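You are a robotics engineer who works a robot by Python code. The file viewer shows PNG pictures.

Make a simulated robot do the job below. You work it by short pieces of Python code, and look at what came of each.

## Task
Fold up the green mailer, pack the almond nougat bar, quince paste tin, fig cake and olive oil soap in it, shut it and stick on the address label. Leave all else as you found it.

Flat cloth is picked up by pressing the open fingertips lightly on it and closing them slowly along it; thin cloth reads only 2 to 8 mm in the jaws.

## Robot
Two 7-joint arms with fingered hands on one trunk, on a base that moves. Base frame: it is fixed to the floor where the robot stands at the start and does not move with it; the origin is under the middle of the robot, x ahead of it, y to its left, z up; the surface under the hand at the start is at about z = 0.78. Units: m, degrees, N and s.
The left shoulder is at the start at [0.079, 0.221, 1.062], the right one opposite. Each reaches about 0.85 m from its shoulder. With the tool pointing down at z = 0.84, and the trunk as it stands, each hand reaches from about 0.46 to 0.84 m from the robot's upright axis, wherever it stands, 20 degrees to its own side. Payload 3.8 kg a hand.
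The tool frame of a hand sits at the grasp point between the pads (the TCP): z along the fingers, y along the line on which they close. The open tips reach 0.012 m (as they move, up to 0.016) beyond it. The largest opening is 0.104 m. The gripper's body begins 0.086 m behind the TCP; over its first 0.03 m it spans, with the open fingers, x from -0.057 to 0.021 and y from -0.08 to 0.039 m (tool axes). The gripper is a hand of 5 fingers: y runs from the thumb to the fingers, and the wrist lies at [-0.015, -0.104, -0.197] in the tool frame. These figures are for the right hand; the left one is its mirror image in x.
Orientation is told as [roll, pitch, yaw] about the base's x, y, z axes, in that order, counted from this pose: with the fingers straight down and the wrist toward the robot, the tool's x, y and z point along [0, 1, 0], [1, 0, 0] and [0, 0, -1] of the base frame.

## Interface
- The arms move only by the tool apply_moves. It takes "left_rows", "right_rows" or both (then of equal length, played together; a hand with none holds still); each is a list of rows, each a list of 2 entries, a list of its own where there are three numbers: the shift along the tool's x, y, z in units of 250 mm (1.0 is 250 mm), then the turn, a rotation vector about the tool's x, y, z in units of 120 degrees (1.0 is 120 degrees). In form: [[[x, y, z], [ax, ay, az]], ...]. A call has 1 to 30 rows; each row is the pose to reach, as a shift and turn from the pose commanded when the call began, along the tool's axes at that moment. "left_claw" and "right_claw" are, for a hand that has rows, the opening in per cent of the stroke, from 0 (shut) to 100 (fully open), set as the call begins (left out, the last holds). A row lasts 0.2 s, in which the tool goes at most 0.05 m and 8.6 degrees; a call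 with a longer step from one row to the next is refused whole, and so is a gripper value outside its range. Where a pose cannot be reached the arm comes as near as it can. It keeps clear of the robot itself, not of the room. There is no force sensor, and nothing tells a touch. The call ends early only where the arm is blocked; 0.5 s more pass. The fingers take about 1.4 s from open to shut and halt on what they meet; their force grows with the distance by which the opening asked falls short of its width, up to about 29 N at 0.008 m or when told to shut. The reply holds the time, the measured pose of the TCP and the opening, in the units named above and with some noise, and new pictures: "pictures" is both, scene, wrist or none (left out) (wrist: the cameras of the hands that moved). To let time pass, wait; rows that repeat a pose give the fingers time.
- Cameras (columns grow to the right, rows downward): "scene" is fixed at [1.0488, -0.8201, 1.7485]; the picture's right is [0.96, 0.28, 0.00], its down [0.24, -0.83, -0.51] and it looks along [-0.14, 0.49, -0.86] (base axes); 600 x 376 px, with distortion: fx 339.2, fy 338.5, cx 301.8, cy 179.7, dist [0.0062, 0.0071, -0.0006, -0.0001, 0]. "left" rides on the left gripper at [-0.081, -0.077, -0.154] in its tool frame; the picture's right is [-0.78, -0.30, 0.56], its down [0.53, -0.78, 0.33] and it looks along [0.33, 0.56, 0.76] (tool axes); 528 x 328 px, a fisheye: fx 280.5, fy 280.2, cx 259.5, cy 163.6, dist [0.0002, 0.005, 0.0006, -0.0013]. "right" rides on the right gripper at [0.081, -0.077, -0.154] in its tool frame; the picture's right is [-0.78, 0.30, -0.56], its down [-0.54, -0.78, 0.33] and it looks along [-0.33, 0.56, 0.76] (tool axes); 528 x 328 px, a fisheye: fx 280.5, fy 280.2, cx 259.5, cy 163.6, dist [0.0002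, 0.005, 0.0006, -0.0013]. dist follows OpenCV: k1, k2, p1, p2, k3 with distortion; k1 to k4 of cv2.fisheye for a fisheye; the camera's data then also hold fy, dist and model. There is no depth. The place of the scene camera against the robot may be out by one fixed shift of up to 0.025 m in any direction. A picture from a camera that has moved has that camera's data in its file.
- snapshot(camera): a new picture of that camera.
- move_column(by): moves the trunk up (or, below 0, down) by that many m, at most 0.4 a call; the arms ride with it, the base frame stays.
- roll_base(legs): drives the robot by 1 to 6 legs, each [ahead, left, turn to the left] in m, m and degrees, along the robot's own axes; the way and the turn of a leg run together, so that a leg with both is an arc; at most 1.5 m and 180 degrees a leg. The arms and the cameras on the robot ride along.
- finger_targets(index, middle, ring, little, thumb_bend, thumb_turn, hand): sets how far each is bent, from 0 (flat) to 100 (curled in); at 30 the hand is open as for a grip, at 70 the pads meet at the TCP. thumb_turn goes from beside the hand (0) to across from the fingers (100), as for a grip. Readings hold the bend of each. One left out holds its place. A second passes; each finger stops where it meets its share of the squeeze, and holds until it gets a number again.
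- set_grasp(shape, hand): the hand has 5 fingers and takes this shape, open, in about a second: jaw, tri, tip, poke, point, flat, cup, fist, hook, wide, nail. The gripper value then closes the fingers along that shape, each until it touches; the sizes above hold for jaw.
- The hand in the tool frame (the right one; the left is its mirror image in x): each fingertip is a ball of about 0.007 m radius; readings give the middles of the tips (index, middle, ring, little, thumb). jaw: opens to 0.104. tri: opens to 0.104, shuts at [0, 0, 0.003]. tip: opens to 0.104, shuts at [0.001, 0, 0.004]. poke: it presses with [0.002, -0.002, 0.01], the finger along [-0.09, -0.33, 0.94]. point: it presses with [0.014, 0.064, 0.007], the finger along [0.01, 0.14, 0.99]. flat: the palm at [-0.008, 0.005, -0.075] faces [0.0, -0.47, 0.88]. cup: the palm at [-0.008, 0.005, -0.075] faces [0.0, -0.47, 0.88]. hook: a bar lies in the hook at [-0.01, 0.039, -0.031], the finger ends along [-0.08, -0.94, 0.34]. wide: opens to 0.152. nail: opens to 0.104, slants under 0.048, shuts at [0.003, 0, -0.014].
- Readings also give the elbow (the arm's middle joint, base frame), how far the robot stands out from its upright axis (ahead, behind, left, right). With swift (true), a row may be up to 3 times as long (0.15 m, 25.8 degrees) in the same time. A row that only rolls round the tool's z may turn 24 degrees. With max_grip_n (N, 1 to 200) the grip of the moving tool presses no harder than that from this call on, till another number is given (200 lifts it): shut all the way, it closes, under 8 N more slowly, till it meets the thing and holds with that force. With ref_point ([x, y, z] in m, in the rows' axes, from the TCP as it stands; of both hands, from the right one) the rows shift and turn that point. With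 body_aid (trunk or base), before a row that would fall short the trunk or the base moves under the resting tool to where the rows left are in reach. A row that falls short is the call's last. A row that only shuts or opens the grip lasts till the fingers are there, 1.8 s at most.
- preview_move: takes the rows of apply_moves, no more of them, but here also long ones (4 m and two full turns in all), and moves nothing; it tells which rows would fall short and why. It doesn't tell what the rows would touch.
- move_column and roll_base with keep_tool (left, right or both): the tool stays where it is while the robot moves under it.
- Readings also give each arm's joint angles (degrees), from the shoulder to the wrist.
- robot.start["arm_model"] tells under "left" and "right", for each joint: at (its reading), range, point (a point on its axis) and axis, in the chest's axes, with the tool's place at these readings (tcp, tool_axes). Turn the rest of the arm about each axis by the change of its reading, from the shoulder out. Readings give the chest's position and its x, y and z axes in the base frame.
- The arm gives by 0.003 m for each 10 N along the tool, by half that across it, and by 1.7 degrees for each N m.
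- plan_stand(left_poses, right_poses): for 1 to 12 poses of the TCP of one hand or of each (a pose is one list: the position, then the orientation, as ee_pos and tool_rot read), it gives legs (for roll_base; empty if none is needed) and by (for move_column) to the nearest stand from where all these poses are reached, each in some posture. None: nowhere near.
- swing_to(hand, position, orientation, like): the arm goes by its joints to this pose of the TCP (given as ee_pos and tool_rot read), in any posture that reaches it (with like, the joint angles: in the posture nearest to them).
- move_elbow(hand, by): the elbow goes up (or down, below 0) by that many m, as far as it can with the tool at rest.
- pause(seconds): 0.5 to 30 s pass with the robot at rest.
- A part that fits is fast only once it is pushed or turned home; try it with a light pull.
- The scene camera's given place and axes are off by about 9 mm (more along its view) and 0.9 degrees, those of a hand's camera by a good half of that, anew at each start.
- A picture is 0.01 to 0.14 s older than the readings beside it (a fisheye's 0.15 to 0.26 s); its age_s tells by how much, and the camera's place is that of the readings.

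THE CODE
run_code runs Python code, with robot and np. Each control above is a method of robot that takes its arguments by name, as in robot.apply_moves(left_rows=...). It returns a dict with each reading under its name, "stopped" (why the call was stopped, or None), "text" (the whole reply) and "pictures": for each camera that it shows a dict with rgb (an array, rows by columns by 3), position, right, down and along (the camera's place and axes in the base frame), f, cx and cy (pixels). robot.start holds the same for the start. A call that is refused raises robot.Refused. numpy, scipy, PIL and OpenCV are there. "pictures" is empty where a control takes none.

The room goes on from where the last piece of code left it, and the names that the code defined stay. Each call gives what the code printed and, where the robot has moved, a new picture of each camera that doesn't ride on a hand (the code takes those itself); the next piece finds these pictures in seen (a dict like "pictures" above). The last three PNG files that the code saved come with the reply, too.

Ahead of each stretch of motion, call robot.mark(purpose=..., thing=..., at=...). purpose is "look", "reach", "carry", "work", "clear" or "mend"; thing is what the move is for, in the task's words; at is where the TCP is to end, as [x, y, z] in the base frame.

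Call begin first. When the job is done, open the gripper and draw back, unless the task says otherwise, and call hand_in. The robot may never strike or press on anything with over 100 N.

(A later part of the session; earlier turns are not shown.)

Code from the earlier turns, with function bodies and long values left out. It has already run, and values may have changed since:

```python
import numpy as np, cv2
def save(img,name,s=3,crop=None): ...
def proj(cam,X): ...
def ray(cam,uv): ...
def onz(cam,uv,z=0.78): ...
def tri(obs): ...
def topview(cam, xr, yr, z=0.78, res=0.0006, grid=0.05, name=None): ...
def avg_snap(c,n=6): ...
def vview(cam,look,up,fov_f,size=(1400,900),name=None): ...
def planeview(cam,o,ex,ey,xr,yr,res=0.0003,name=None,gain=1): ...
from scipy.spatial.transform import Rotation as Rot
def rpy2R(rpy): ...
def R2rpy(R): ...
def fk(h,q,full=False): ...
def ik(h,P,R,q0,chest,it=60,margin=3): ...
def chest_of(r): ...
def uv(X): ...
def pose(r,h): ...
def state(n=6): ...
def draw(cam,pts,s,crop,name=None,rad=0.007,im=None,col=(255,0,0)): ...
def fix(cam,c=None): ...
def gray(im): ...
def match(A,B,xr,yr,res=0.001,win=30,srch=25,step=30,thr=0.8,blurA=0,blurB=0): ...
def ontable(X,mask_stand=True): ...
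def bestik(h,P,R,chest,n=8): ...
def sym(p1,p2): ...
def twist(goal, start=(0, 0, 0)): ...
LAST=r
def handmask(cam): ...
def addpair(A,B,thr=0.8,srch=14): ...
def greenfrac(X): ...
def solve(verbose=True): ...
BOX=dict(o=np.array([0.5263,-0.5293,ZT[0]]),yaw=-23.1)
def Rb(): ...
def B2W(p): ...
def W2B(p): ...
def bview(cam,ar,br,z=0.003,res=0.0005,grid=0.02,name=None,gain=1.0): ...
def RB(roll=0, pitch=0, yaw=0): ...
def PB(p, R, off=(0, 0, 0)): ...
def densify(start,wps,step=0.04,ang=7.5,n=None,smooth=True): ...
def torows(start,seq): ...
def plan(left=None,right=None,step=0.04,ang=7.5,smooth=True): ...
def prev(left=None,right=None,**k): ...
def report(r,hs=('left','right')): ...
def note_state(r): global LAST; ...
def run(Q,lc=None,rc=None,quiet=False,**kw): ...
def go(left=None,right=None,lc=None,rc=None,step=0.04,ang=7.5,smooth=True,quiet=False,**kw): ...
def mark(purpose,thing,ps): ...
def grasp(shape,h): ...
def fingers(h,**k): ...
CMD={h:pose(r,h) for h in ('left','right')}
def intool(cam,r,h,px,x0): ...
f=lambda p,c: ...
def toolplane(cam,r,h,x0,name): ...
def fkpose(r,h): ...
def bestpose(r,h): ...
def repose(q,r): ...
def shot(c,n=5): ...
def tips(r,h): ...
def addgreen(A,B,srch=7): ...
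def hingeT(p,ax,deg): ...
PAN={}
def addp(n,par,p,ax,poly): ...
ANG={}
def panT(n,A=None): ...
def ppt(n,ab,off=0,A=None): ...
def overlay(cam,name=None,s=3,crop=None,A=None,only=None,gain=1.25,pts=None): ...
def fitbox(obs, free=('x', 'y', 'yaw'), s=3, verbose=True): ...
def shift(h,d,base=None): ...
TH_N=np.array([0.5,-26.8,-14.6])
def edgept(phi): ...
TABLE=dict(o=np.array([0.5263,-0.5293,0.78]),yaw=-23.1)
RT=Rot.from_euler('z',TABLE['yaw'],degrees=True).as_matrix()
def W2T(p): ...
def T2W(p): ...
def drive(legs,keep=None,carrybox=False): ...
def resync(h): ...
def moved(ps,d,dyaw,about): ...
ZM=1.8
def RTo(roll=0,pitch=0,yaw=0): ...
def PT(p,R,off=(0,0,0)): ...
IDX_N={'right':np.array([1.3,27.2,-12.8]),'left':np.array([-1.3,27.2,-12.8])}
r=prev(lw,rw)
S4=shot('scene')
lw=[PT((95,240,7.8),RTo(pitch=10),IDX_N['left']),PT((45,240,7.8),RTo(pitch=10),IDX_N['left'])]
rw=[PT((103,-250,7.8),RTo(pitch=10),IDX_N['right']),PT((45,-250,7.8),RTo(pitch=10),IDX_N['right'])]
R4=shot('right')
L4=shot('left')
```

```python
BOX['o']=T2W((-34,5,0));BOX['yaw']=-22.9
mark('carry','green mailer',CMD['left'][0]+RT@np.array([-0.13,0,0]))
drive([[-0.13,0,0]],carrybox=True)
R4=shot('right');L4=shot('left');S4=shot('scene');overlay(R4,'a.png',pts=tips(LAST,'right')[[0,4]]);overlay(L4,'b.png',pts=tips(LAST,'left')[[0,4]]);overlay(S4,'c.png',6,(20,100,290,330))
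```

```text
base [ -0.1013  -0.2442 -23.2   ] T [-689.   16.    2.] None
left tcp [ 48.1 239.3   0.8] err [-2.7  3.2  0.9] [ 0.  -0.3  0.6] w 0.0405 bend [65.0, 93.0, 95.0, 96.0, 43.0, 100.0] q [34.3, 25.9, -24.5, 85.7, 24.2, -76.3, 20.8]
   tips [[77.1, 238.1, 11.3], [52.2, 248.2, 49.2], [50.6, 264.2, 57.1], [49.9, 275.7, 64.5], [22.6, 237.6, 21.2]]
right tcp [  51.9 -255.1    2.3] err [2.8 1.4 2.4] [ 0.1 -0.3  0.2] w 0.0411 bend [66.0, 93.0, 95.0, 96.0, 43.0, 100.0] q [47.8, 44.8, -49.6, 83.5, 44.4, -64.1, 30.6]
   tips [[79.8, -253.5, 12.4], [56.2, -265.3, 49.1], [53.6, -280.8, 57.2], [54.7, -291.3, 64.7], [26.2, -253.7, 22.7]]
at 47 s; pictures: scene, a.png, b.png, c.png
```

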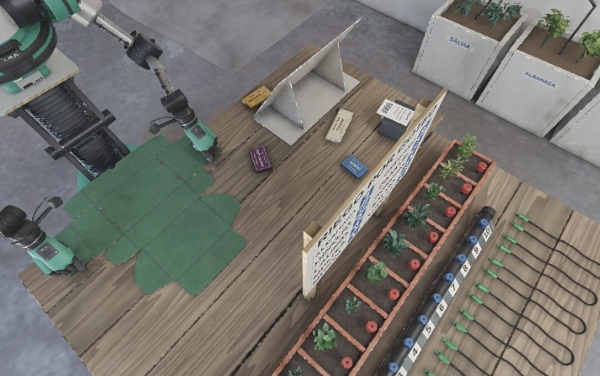

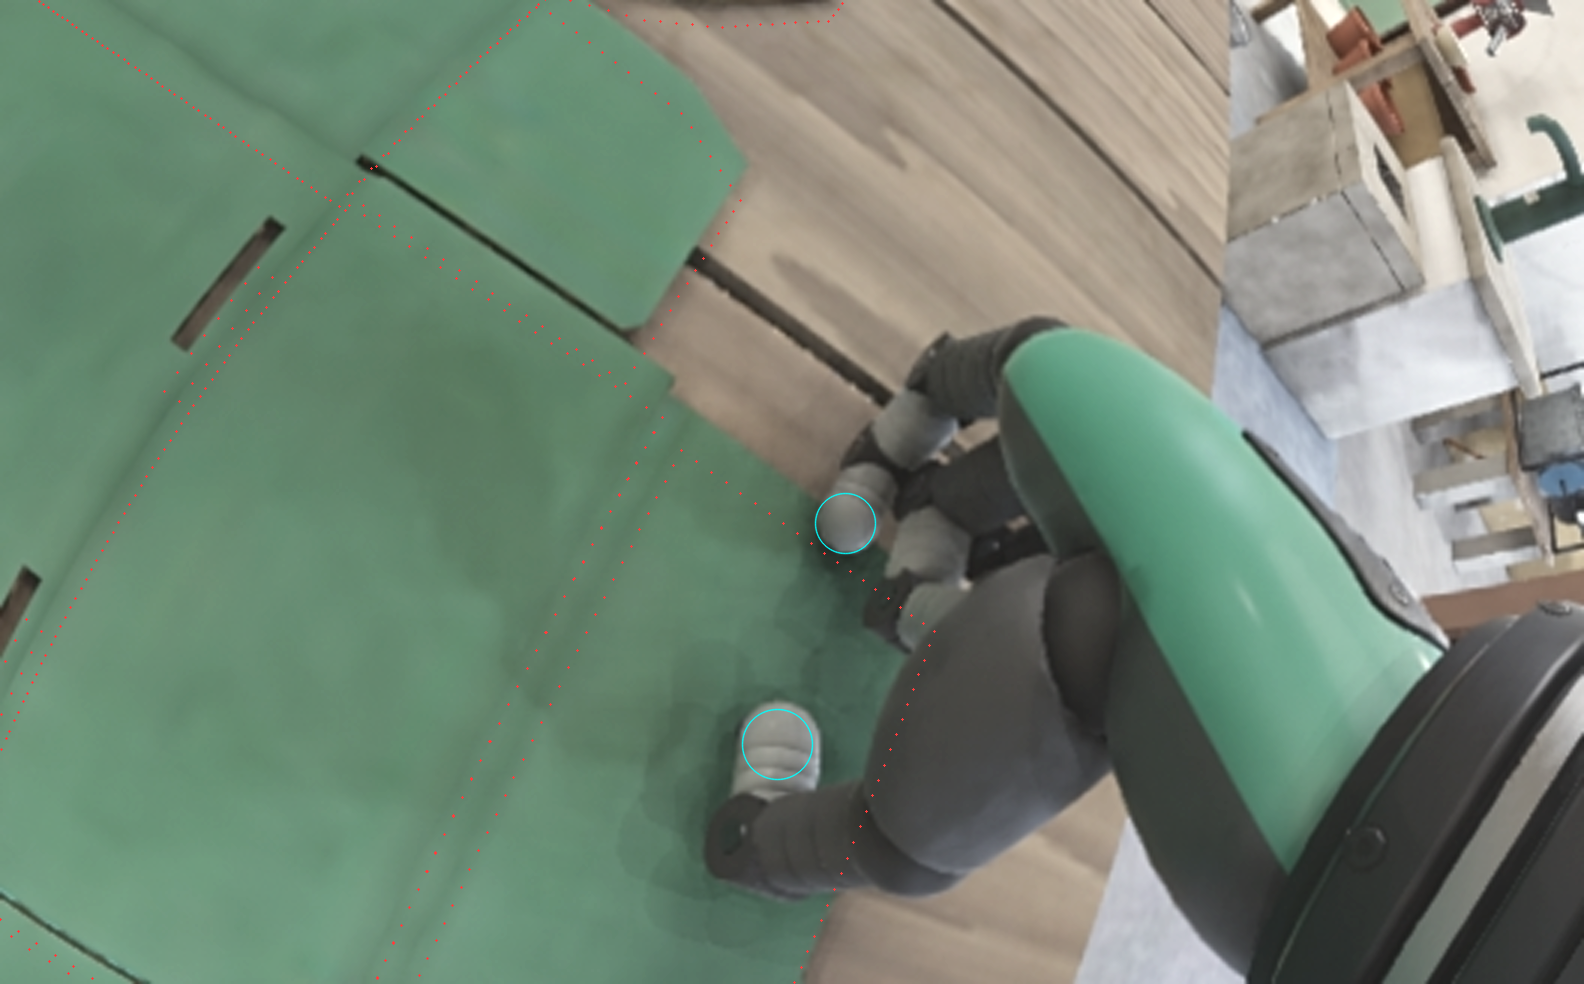

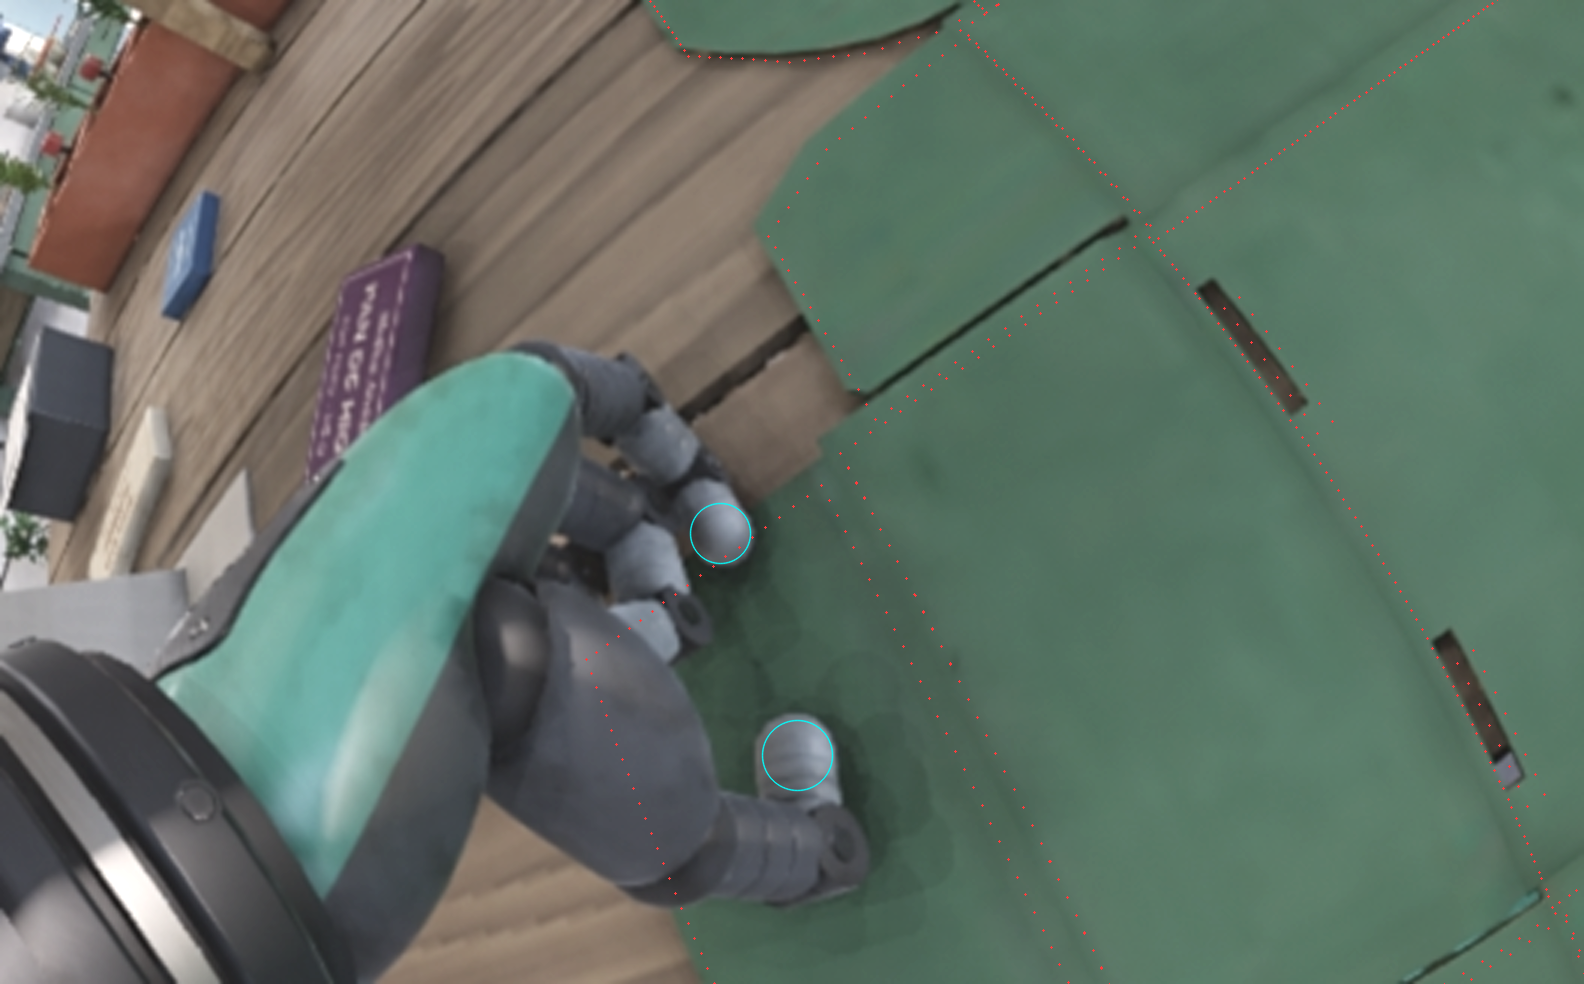

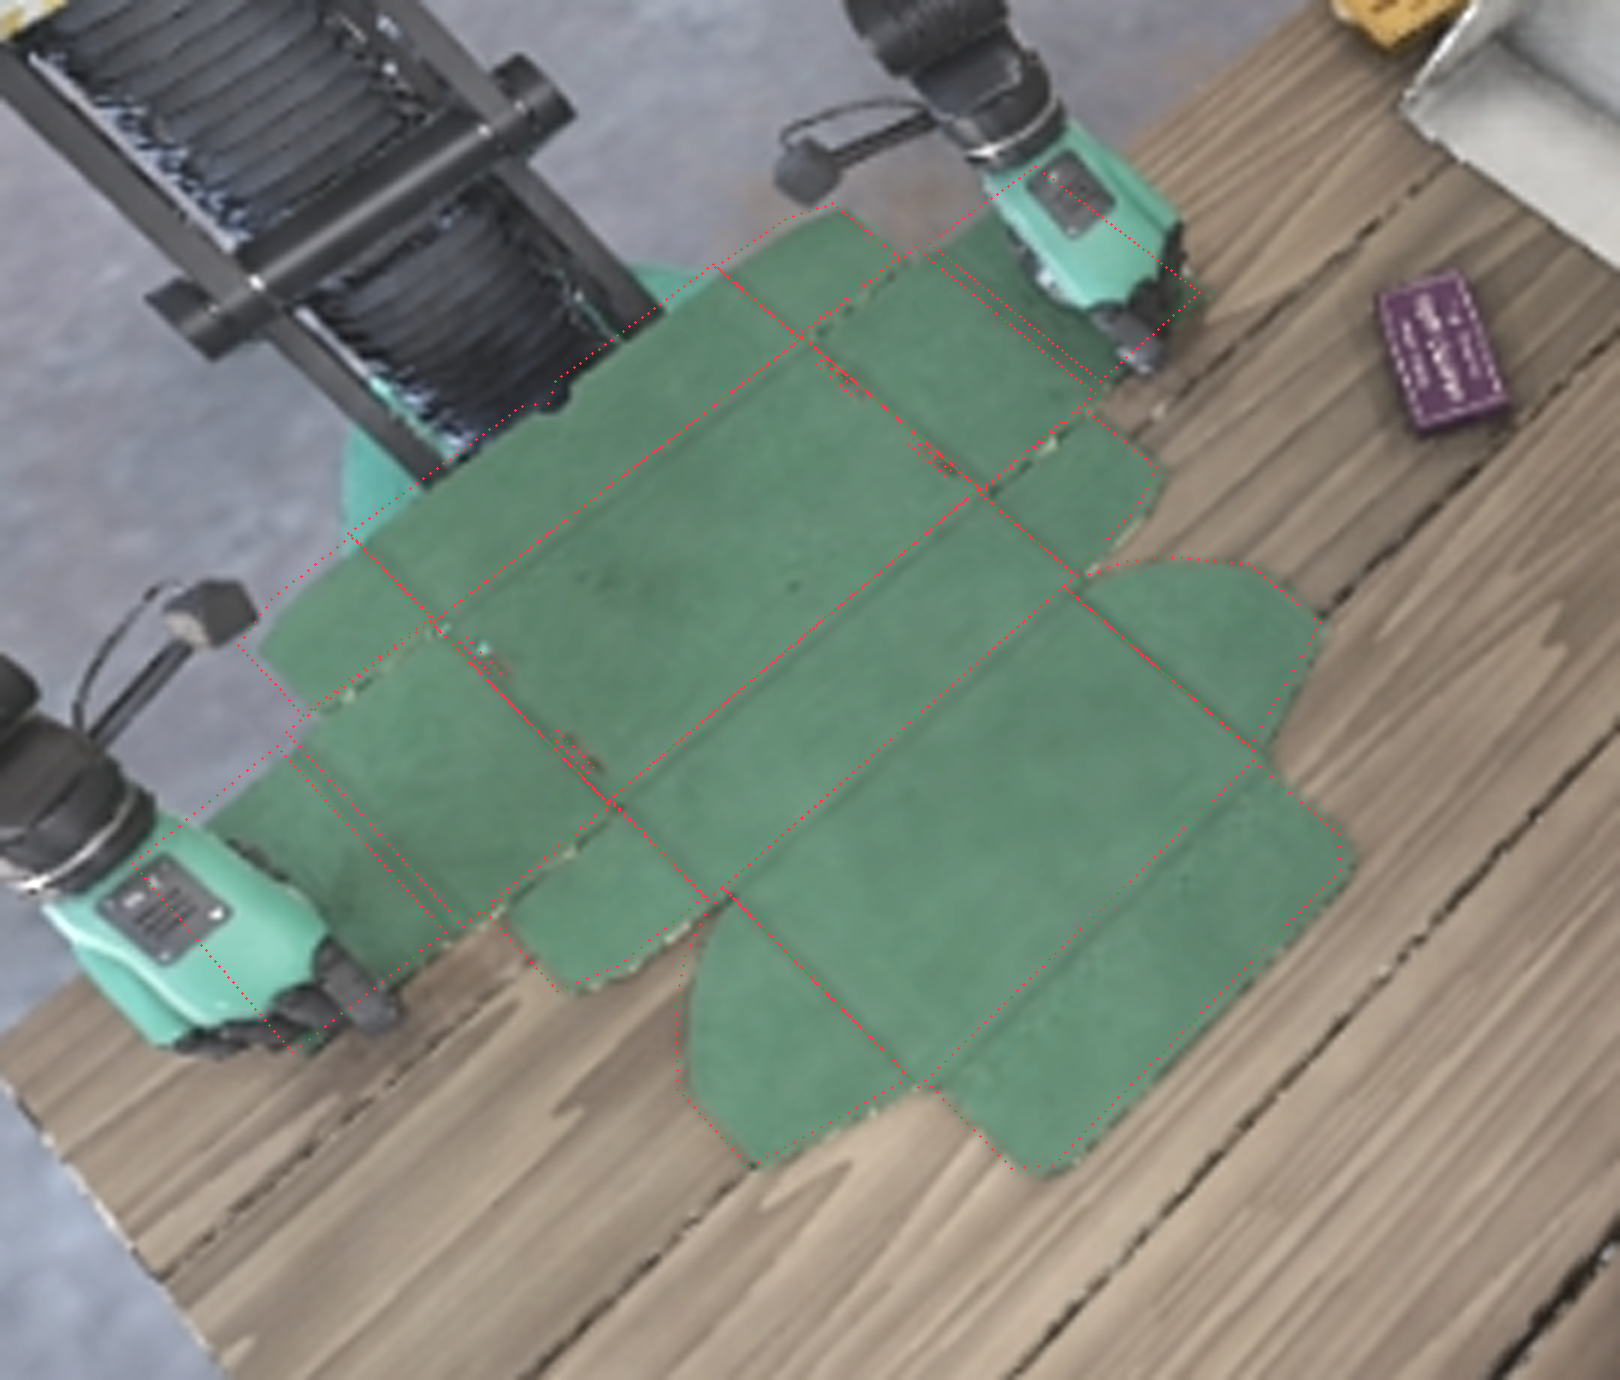

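```python
fitbox([(R4,'base',(81,-120),(360,159)),(R4,'base',(58,-117.5),(277,222)),(R4,'base',(26,-117.5),(179,346)),(R4,'base',(-26,-117.5),(32,573)),(R4,'base',(81,-207),(673,378)),(R4,'base',(145,-196),(747,165)),
        (L4,'base',(81,120),(1126,219)),(L4,'base',(58,117.5),(1206,285)),(L4,'base',(26,117.5),(1299,408)),(L4,'base',(-26,117.5),(1442,636)),(L4,'base',(-58,117.5),(1515,782)),(L4,'base',(81,207),(818,440)),(L4,'base',(145,196),(756,230))])
print(W2T(BOX['o']))
for h in CMD: resync(h);CMD[h]=shift(h,(0,0,-2))
def wallpt(phi,r,off,b,hinge=(-79.5,ZM),sgn=-1):
    # point at radius r along a wall at angle phi, off mm outside of it
    c,s=np.cos(np.radians(phi)),np.sin(np.radians(phi))
    return np.array([hinge[0]+sgn*(r*c+off*s),b,hinge[1]+r*s-off*c])
bR=-70
RH=RB(pitch=0,yaw=-80)
lw=[shift('left',(0,-10,25)),PB((35,95,45),RB(yaw=-55)),PB((35,60,28),RH),PB((35,60,9.5),RH)]
rw=[shift('right',(-5,0,30)),PB((-110,-170,70),RB(pitch=-15,yaw=10),TH_N),PB((-190,-90,25),RB(pitch=-40,yaw=15),TH_N),PB((-185,bR,-12),RB(pitch=-45,yaw=15),TH_N),PB(wallpt(0,70,12,bR),RB(pitch=-45,yaw=15),TH_N)]
prev(lw,rw)
```

```text
{'x': 381.9, 'y': -462.3, 'yaw': -22.4} res px [-1.9, 1.1, 1.3, 2.9, 3.2, 1.5, 5.2, 1.1, -1.1, -1.8, -1.1, 0.2, 0.6, -0.1, -1.6, 0.8, -1.4, 0.0, -0.6, -0.9, -0.0, -1.8, 0.0, 0.8, -2.7, 0.9]
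[-159.0748895     4.94307889    0.        ]
12 rows: every row is in reach
left fingertips at the last pose, as now bent (base frame): [[0.431, -0.447, 0.804], [0.448, -0.418, 0.837], [0.464, -0.419, 0.845], [0.475, -0.42, 0.852], [0.443, -0.393, 0.806]]
right fingertips at the last pose, as now bent (base frame): [[0.255, -0.473, 0.807], [0.21, -0.478, 0.809], [0.2, -0.493, 0.812], [0.193, -0.503, 0.816], [0.217, -0.468, 0.769]]
at 47 s; pictures: scene
```

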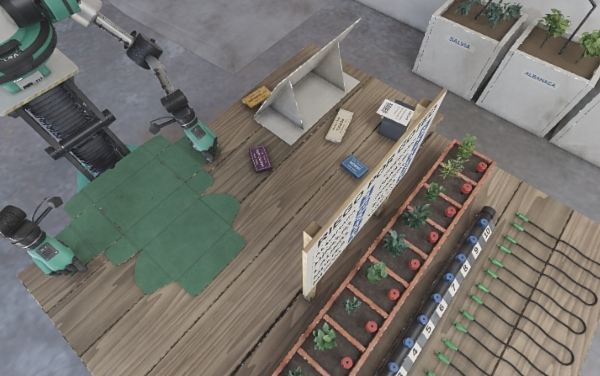

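```python
RH=RB(pitch=-1,yaw=-80)
lw=[shift('left',(0,-10,25)),PB((35,95,50),RB(yaw=-55)),PB((35,52,32),RH),PB((35,52,11.5),RH)]
mark('reach','green mailer',rw[-1])
go(lw,rw,lc=100,step=0.035)
rw=[PB(wallpt(p,70,9.5,bR),RB(pitch=-45+p*0.36,yaw=15),TH_N) for p in (10,25,40,55,70,85,100,112)]
r=prev(None,rw)
```

```text
MSG ["left joints allow a turn about the tool's z of: [30.0, -170.0]", "right joints allow a turn about the tool's z of: [90.0, -110.0]"]
left tcp [37.3 52.1 15.1] err [2.3 0.1 3.6] [0.2 0.  0. ] w 0.0991 bend [30.0, 93.0, 95.0, 96.0, 34.0, 97.0] q [49.6, 13.5, -35.9, 64.4, 64.2, -74.4, -57.5]
   tips [[46.9, -4.7, 13.4], [45.2, 58.7, 62.4], [60.5, 64.3, 69.8], [71.5, 68.3, 77.0], [26.7, 111.6, 13.3]]
right tcp [-118.9  -64.9   -1.7] err [ 2.2 -2.  -0.1] [ 0.   0.1 -0. ] w 0.0406 bend [64.0, 93.0, 95.0, 96.0, 43.0, 100.0] q [1.4, 44.4, -53.9, 116.2, -72.6, -42.3, 101.5]
   tips [[-110.7, -61.2, 27.2], [-150.4, -83.0, 29.3], [-154.3, -100.0, 31.9], [-156.9, -111.6, 37.2], [-149.4, -70.8, -10.4]]
6 rows: every row is in reach
right fingertips at the last pose, as now bent (base frame): [[0.352, -0.509, 0.854], [0.317, -0.515, 0.884], [0.312, -0.53, 0.892], [0.309, -0.541, 0.899], [0.297, -0.501, 0.85]]
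at 51 s; pictures: scene
```

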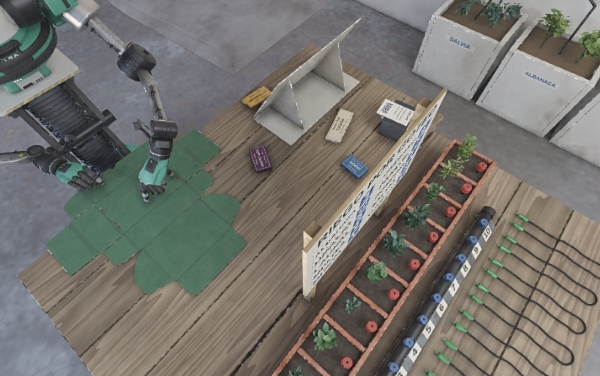

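```python
mark('work','green mailer',rw[-1])
go(None,rw,step=0.018,ang=6)
ANG['F']=112
def look(names=('right','left','scene'),crop=(20,90,290,320),A=None,only=None,s=6,ov=True):
    global Rc,Lc,Sc
    o=only if ov else []
    if 'right' in names: Rc=shot('right');overlay(Rc,'a.png',A=A,only=o)
    if 'left' in names: Lc=shot('left');overlay(Lc,'b.png',A=A,only=o)
    if 'scene' in names: Sc=shot('scene');overlay(Sc,'c.png',s,crop,A=A,only=o)
look()
```

```text
MSG ["right joints allow a turn about the tool's z of: [70.0, -210.0]"]
right tcp [-36.4 -63.1  57.6] err [-1.4  0.2 -0.3] [-0.3 -0.   0.3] w 0.0406 bend [64.0, 93.0, 95.0, 96.0, 42.0, 100.0] q [38.4, 37.7, -51.9, 114.5, 21.2, -70.4, 42.7]
   tips [[-13.1, -56.1, 73.6], [-41.3, -74.9, 103.7], [-41.6, -91.0, 111.1], [-39.6, -101.3, 118.7], [-65.4, -70.2, 70.3]]
at 53 s; pictures: scene, a.png, b.png, c.png
```

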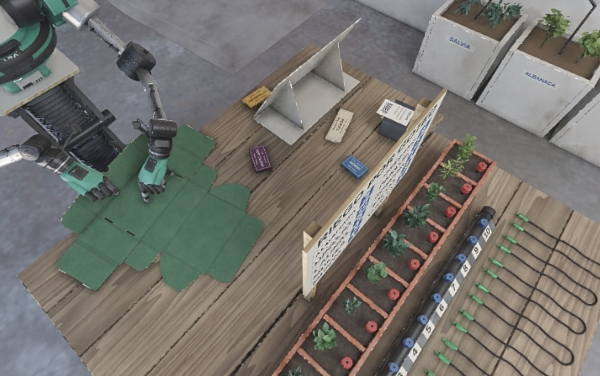

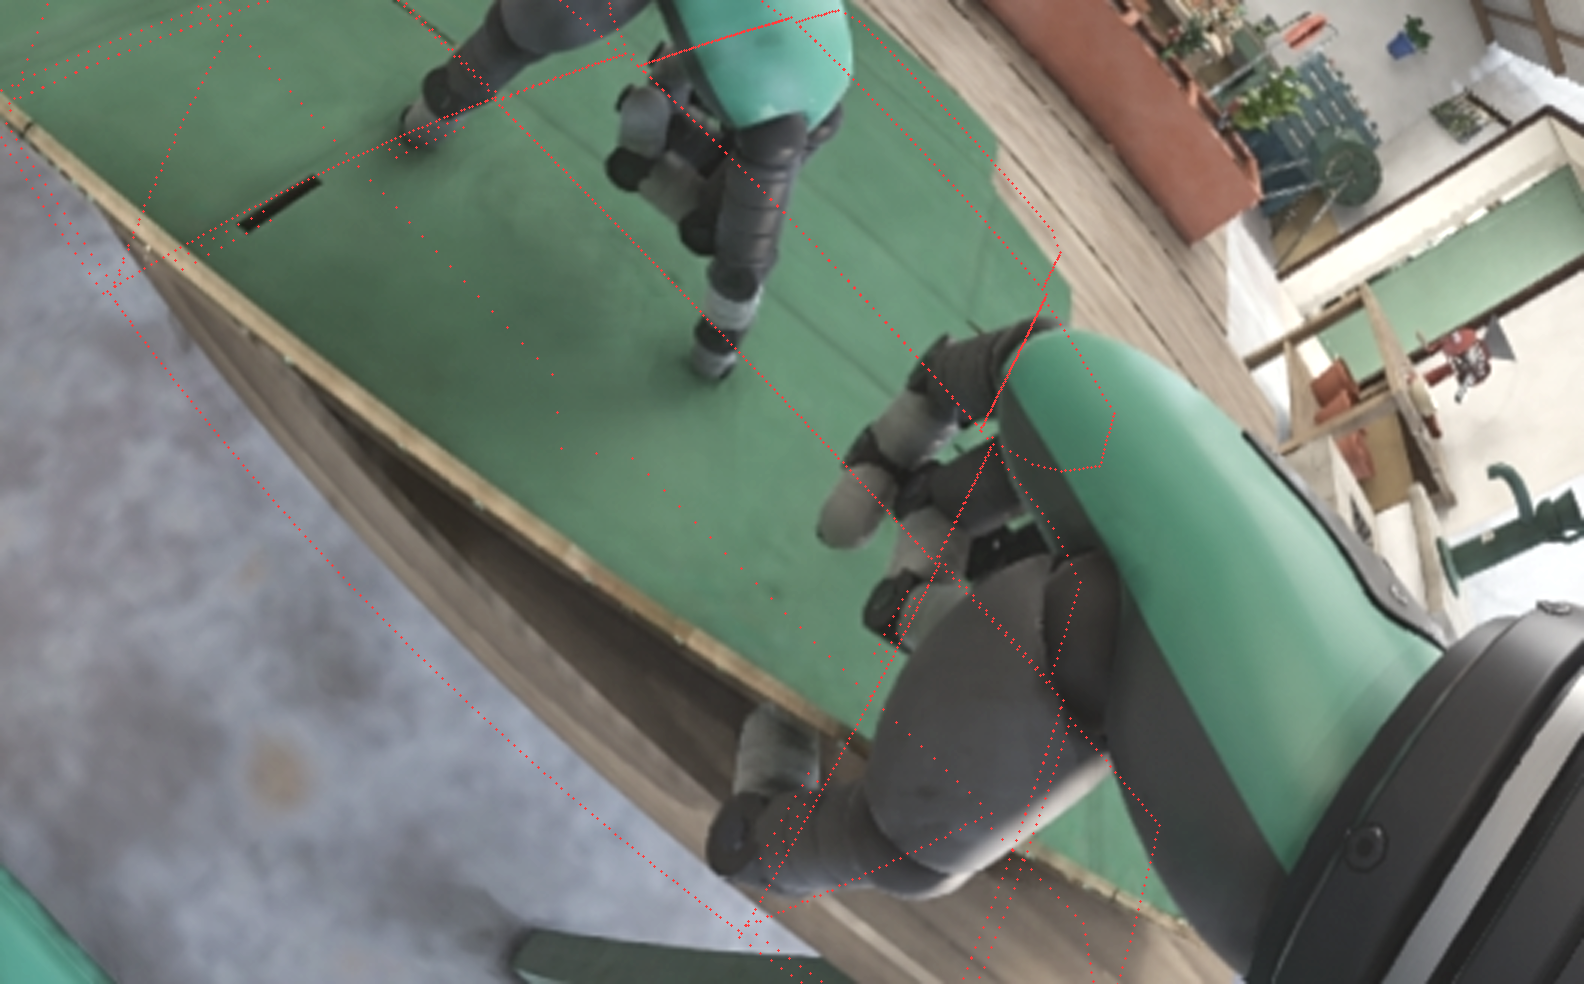

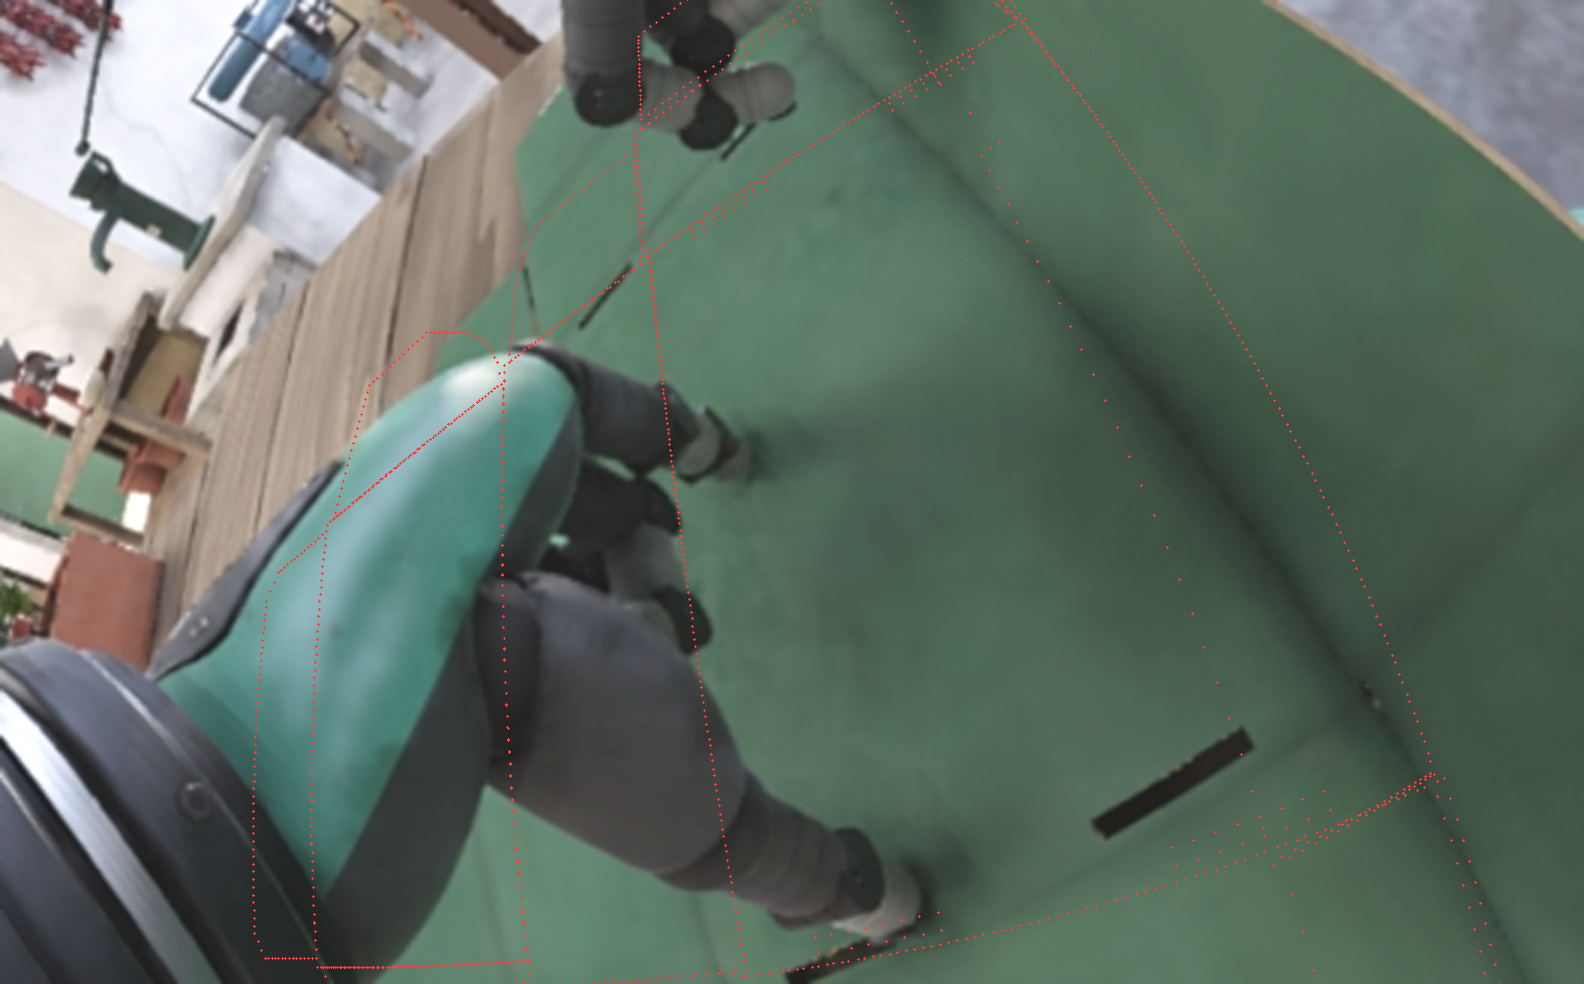

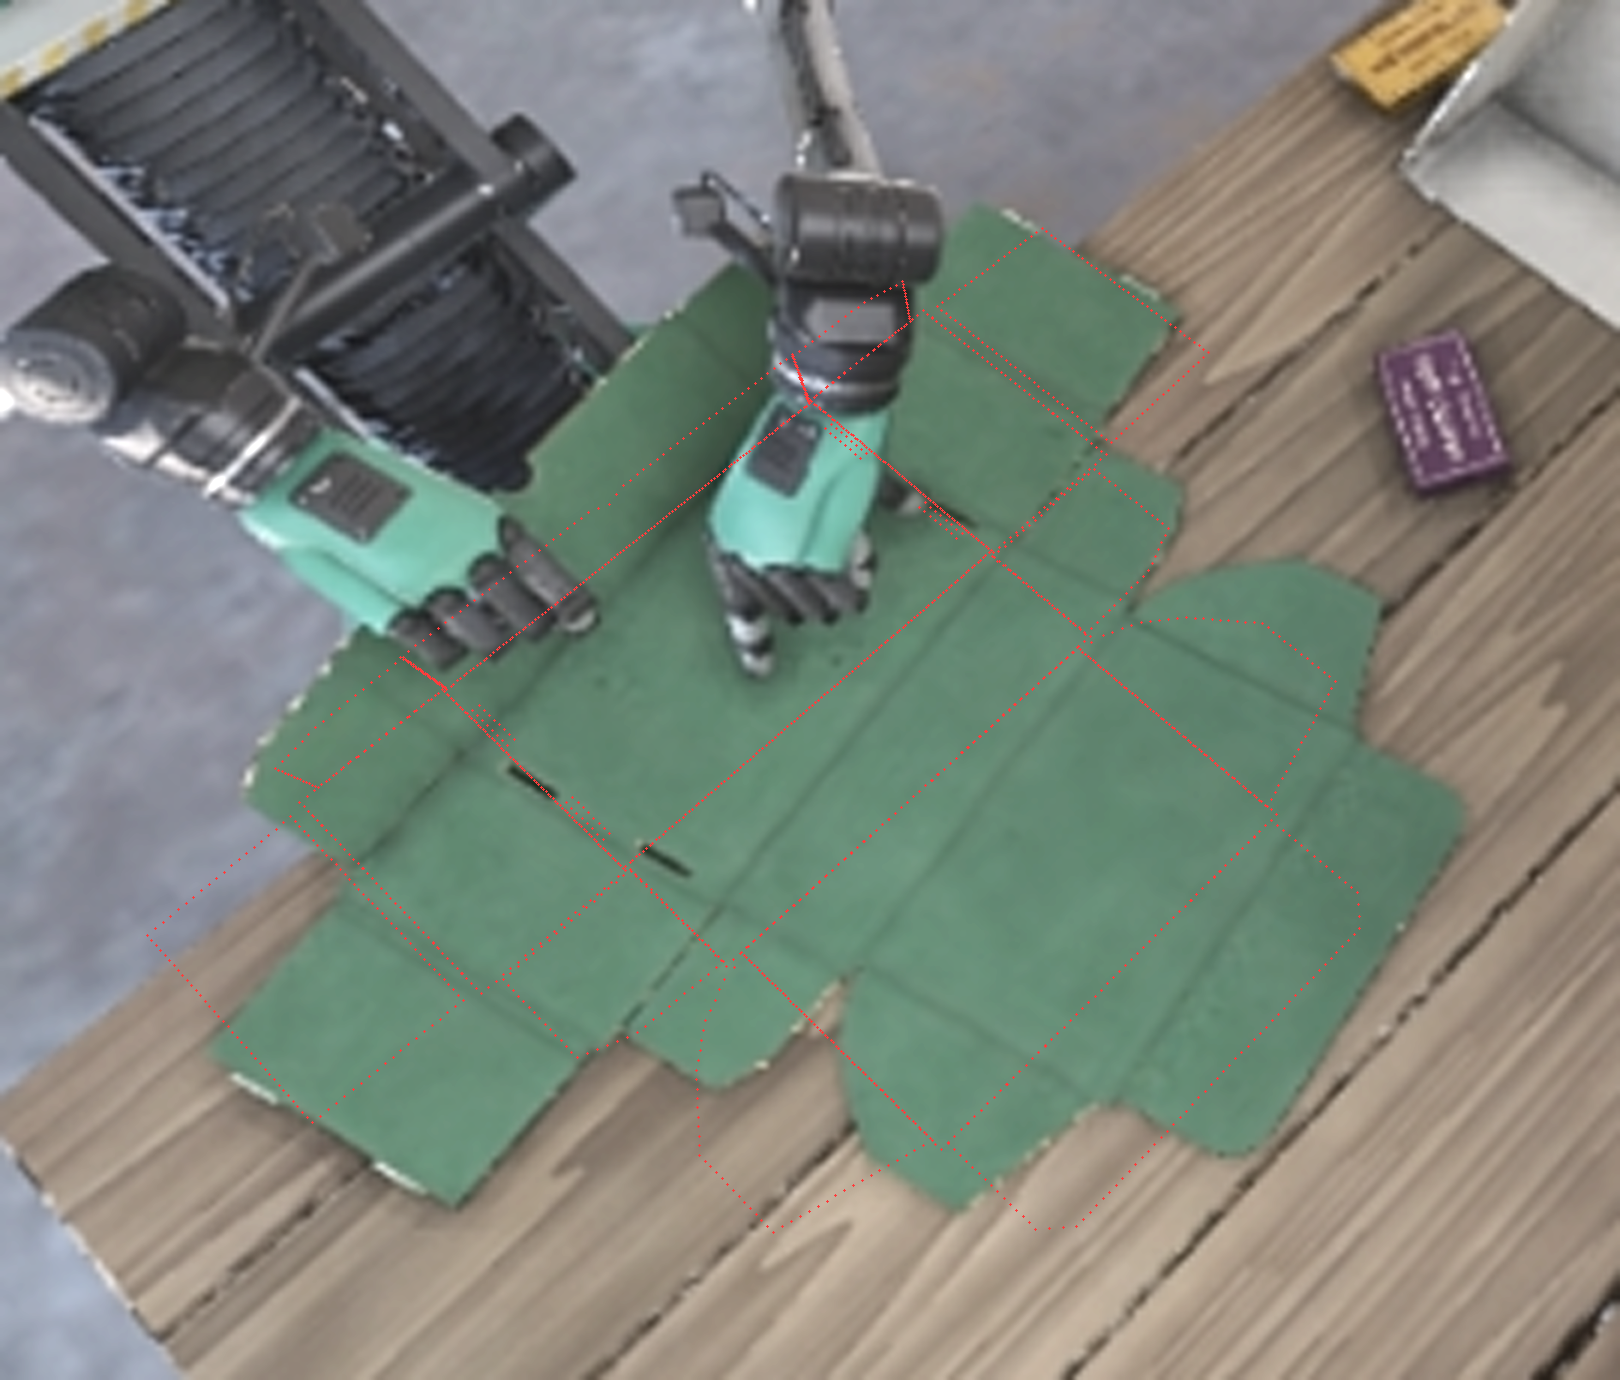

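```python
def panT(n,A=None):
    A=ANG if A is None else A
    par,p,ax,_=PAN[n]
    if par is None:
        T=np.eye(4);T[:3,:3]=Rot.from_euler('xy',[A.get('rx',0),A.get('ry',0)],degrees=True).as_matrix();T[2,3]=A.get('tz',0);return T
    return panT(par,A)@hingeT(p,ax,A.get(n,0))
ANG.update(F=60);BOX['yaw']=-8
sc=lambda n,ab,px:(Sc,n,ab,px,6,(20,90))
obs=[sc('slot1R',(-58,-117.5),(510,767)),sc('slot1R',(-26,-117.5),(555,795)),sc('slot0R',(26,-117.5),(641,846)),sc('slot0R',(58,-117.5),(690,875)),sc('slot0L',(58,117.5),(975,526)),
 sc('iR',(74,-295),(457,1207)),sc('iR',(-74,-295),(210,1055)),sc('iL',(-74,295),(972,203)),sc('iL',(74,295),(1185,318)),sc('dR',(286,-187),(957,1213)),sc('dL',(286,187),(1383,602)),sc('lid',(163,112),(1130,622)),sc('lid',(163,-112),(858,968)),sc('eFR',(-146,-196),(243,795)),sc('F',(-163,11),(535,455)),
 (Lc,'base',(-58,117.5),(1247,737)),(Lc,'base',(-26,117.5),(1098,830)),(Lc,'base',(58,117.5),(790,978)),(Lc,'base',(58,-117.5),(581,327)),(Lc,'base',(26,-117.5),(630,266)),(Lc,'base',(-26,-117.5),(722,158)),(Lc,'base',(-81,121),(1370,692)),
 (Rc,'base',(-58,117.5),(243,228)),(Rc,'base',(-26,117.5),(318,181)),(Rc,'F',(-163,11),(570,548)),(Rc,'F',(-163,-11),(680,632))]
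fitbox(obs[:-2],free=('x','y','yaw','rx','ry','tz','F','B','lid','oR','oL'))
look();report(LAST)
```

```text
{'x': 411.1, 'y': -475.4, 'yaw': -10.9, 'rx': -0.1, 'ry': 9.5, 'tz': 13.4, 'F': 62.3, 'B': 5.3, 'lid': 8.6, 'oR': -2.9, 'oL': 0.3} res px [-1.6, -0.2, -0.6, 0.2, -0.9, 0.1, -0.5, 0.4, 0.2, 0.6, 0.6, 0.8, -0.6, -0.1, 0.7, -0.1, -0.3, -0.0, -0.1, 0.4, 0.2, -0.3, -0.6, -0.0, 0.7, -0.2, -0.4, 1.6, -0.2, 0.5, 0.1, 1.7, -0.0, 1.5, -0.1, 1.8, 0.2, 0.0, 0.3, -0.3, -0.2, -0.4, -0.2, -3.7, 0.3, 0.7, -0.4, 0.2]
left tcp [17.4 50.7 20.3] err [ 3.9 -0.6  8.8] [ 0.4 -0.4 -0.2] w 0.0921 bend [30.0, 93.0, 95.0, 96.0, 34.0, 100.0] q [50.2, 13.4, -35.9, 64.3, 64.0, -74.6, -57.5]
   tips [[16.2, -9.9, 19.3], [26.6, 54.5, 67.7], [42.6, 56.9, 75.2], [54.1, 58.6, 82.5], [21.8, 110.6, 18.1]]
right tcp [-79.4 -47.2  57.6] err [-1.3  0.4 -0.3] [-0.3  0.1  0.3] w 0.0406 bend [64.0, 93.0, 95.0, 96.0, 42.0, 100.0] q [38.4, 37.7, -51.9, 114.5, 21.2, -70.4, 42.7]
   tips [[-55.1, -45.0, 73.6], [-86.6, -57.8, 103.7], [-90.0, -73.5, 111.1], [-90.1, -84.0, 118.7], [-109.3, -48.3, 70.3]]
at 53 s; pictures: a.png, b.png, c.png
```

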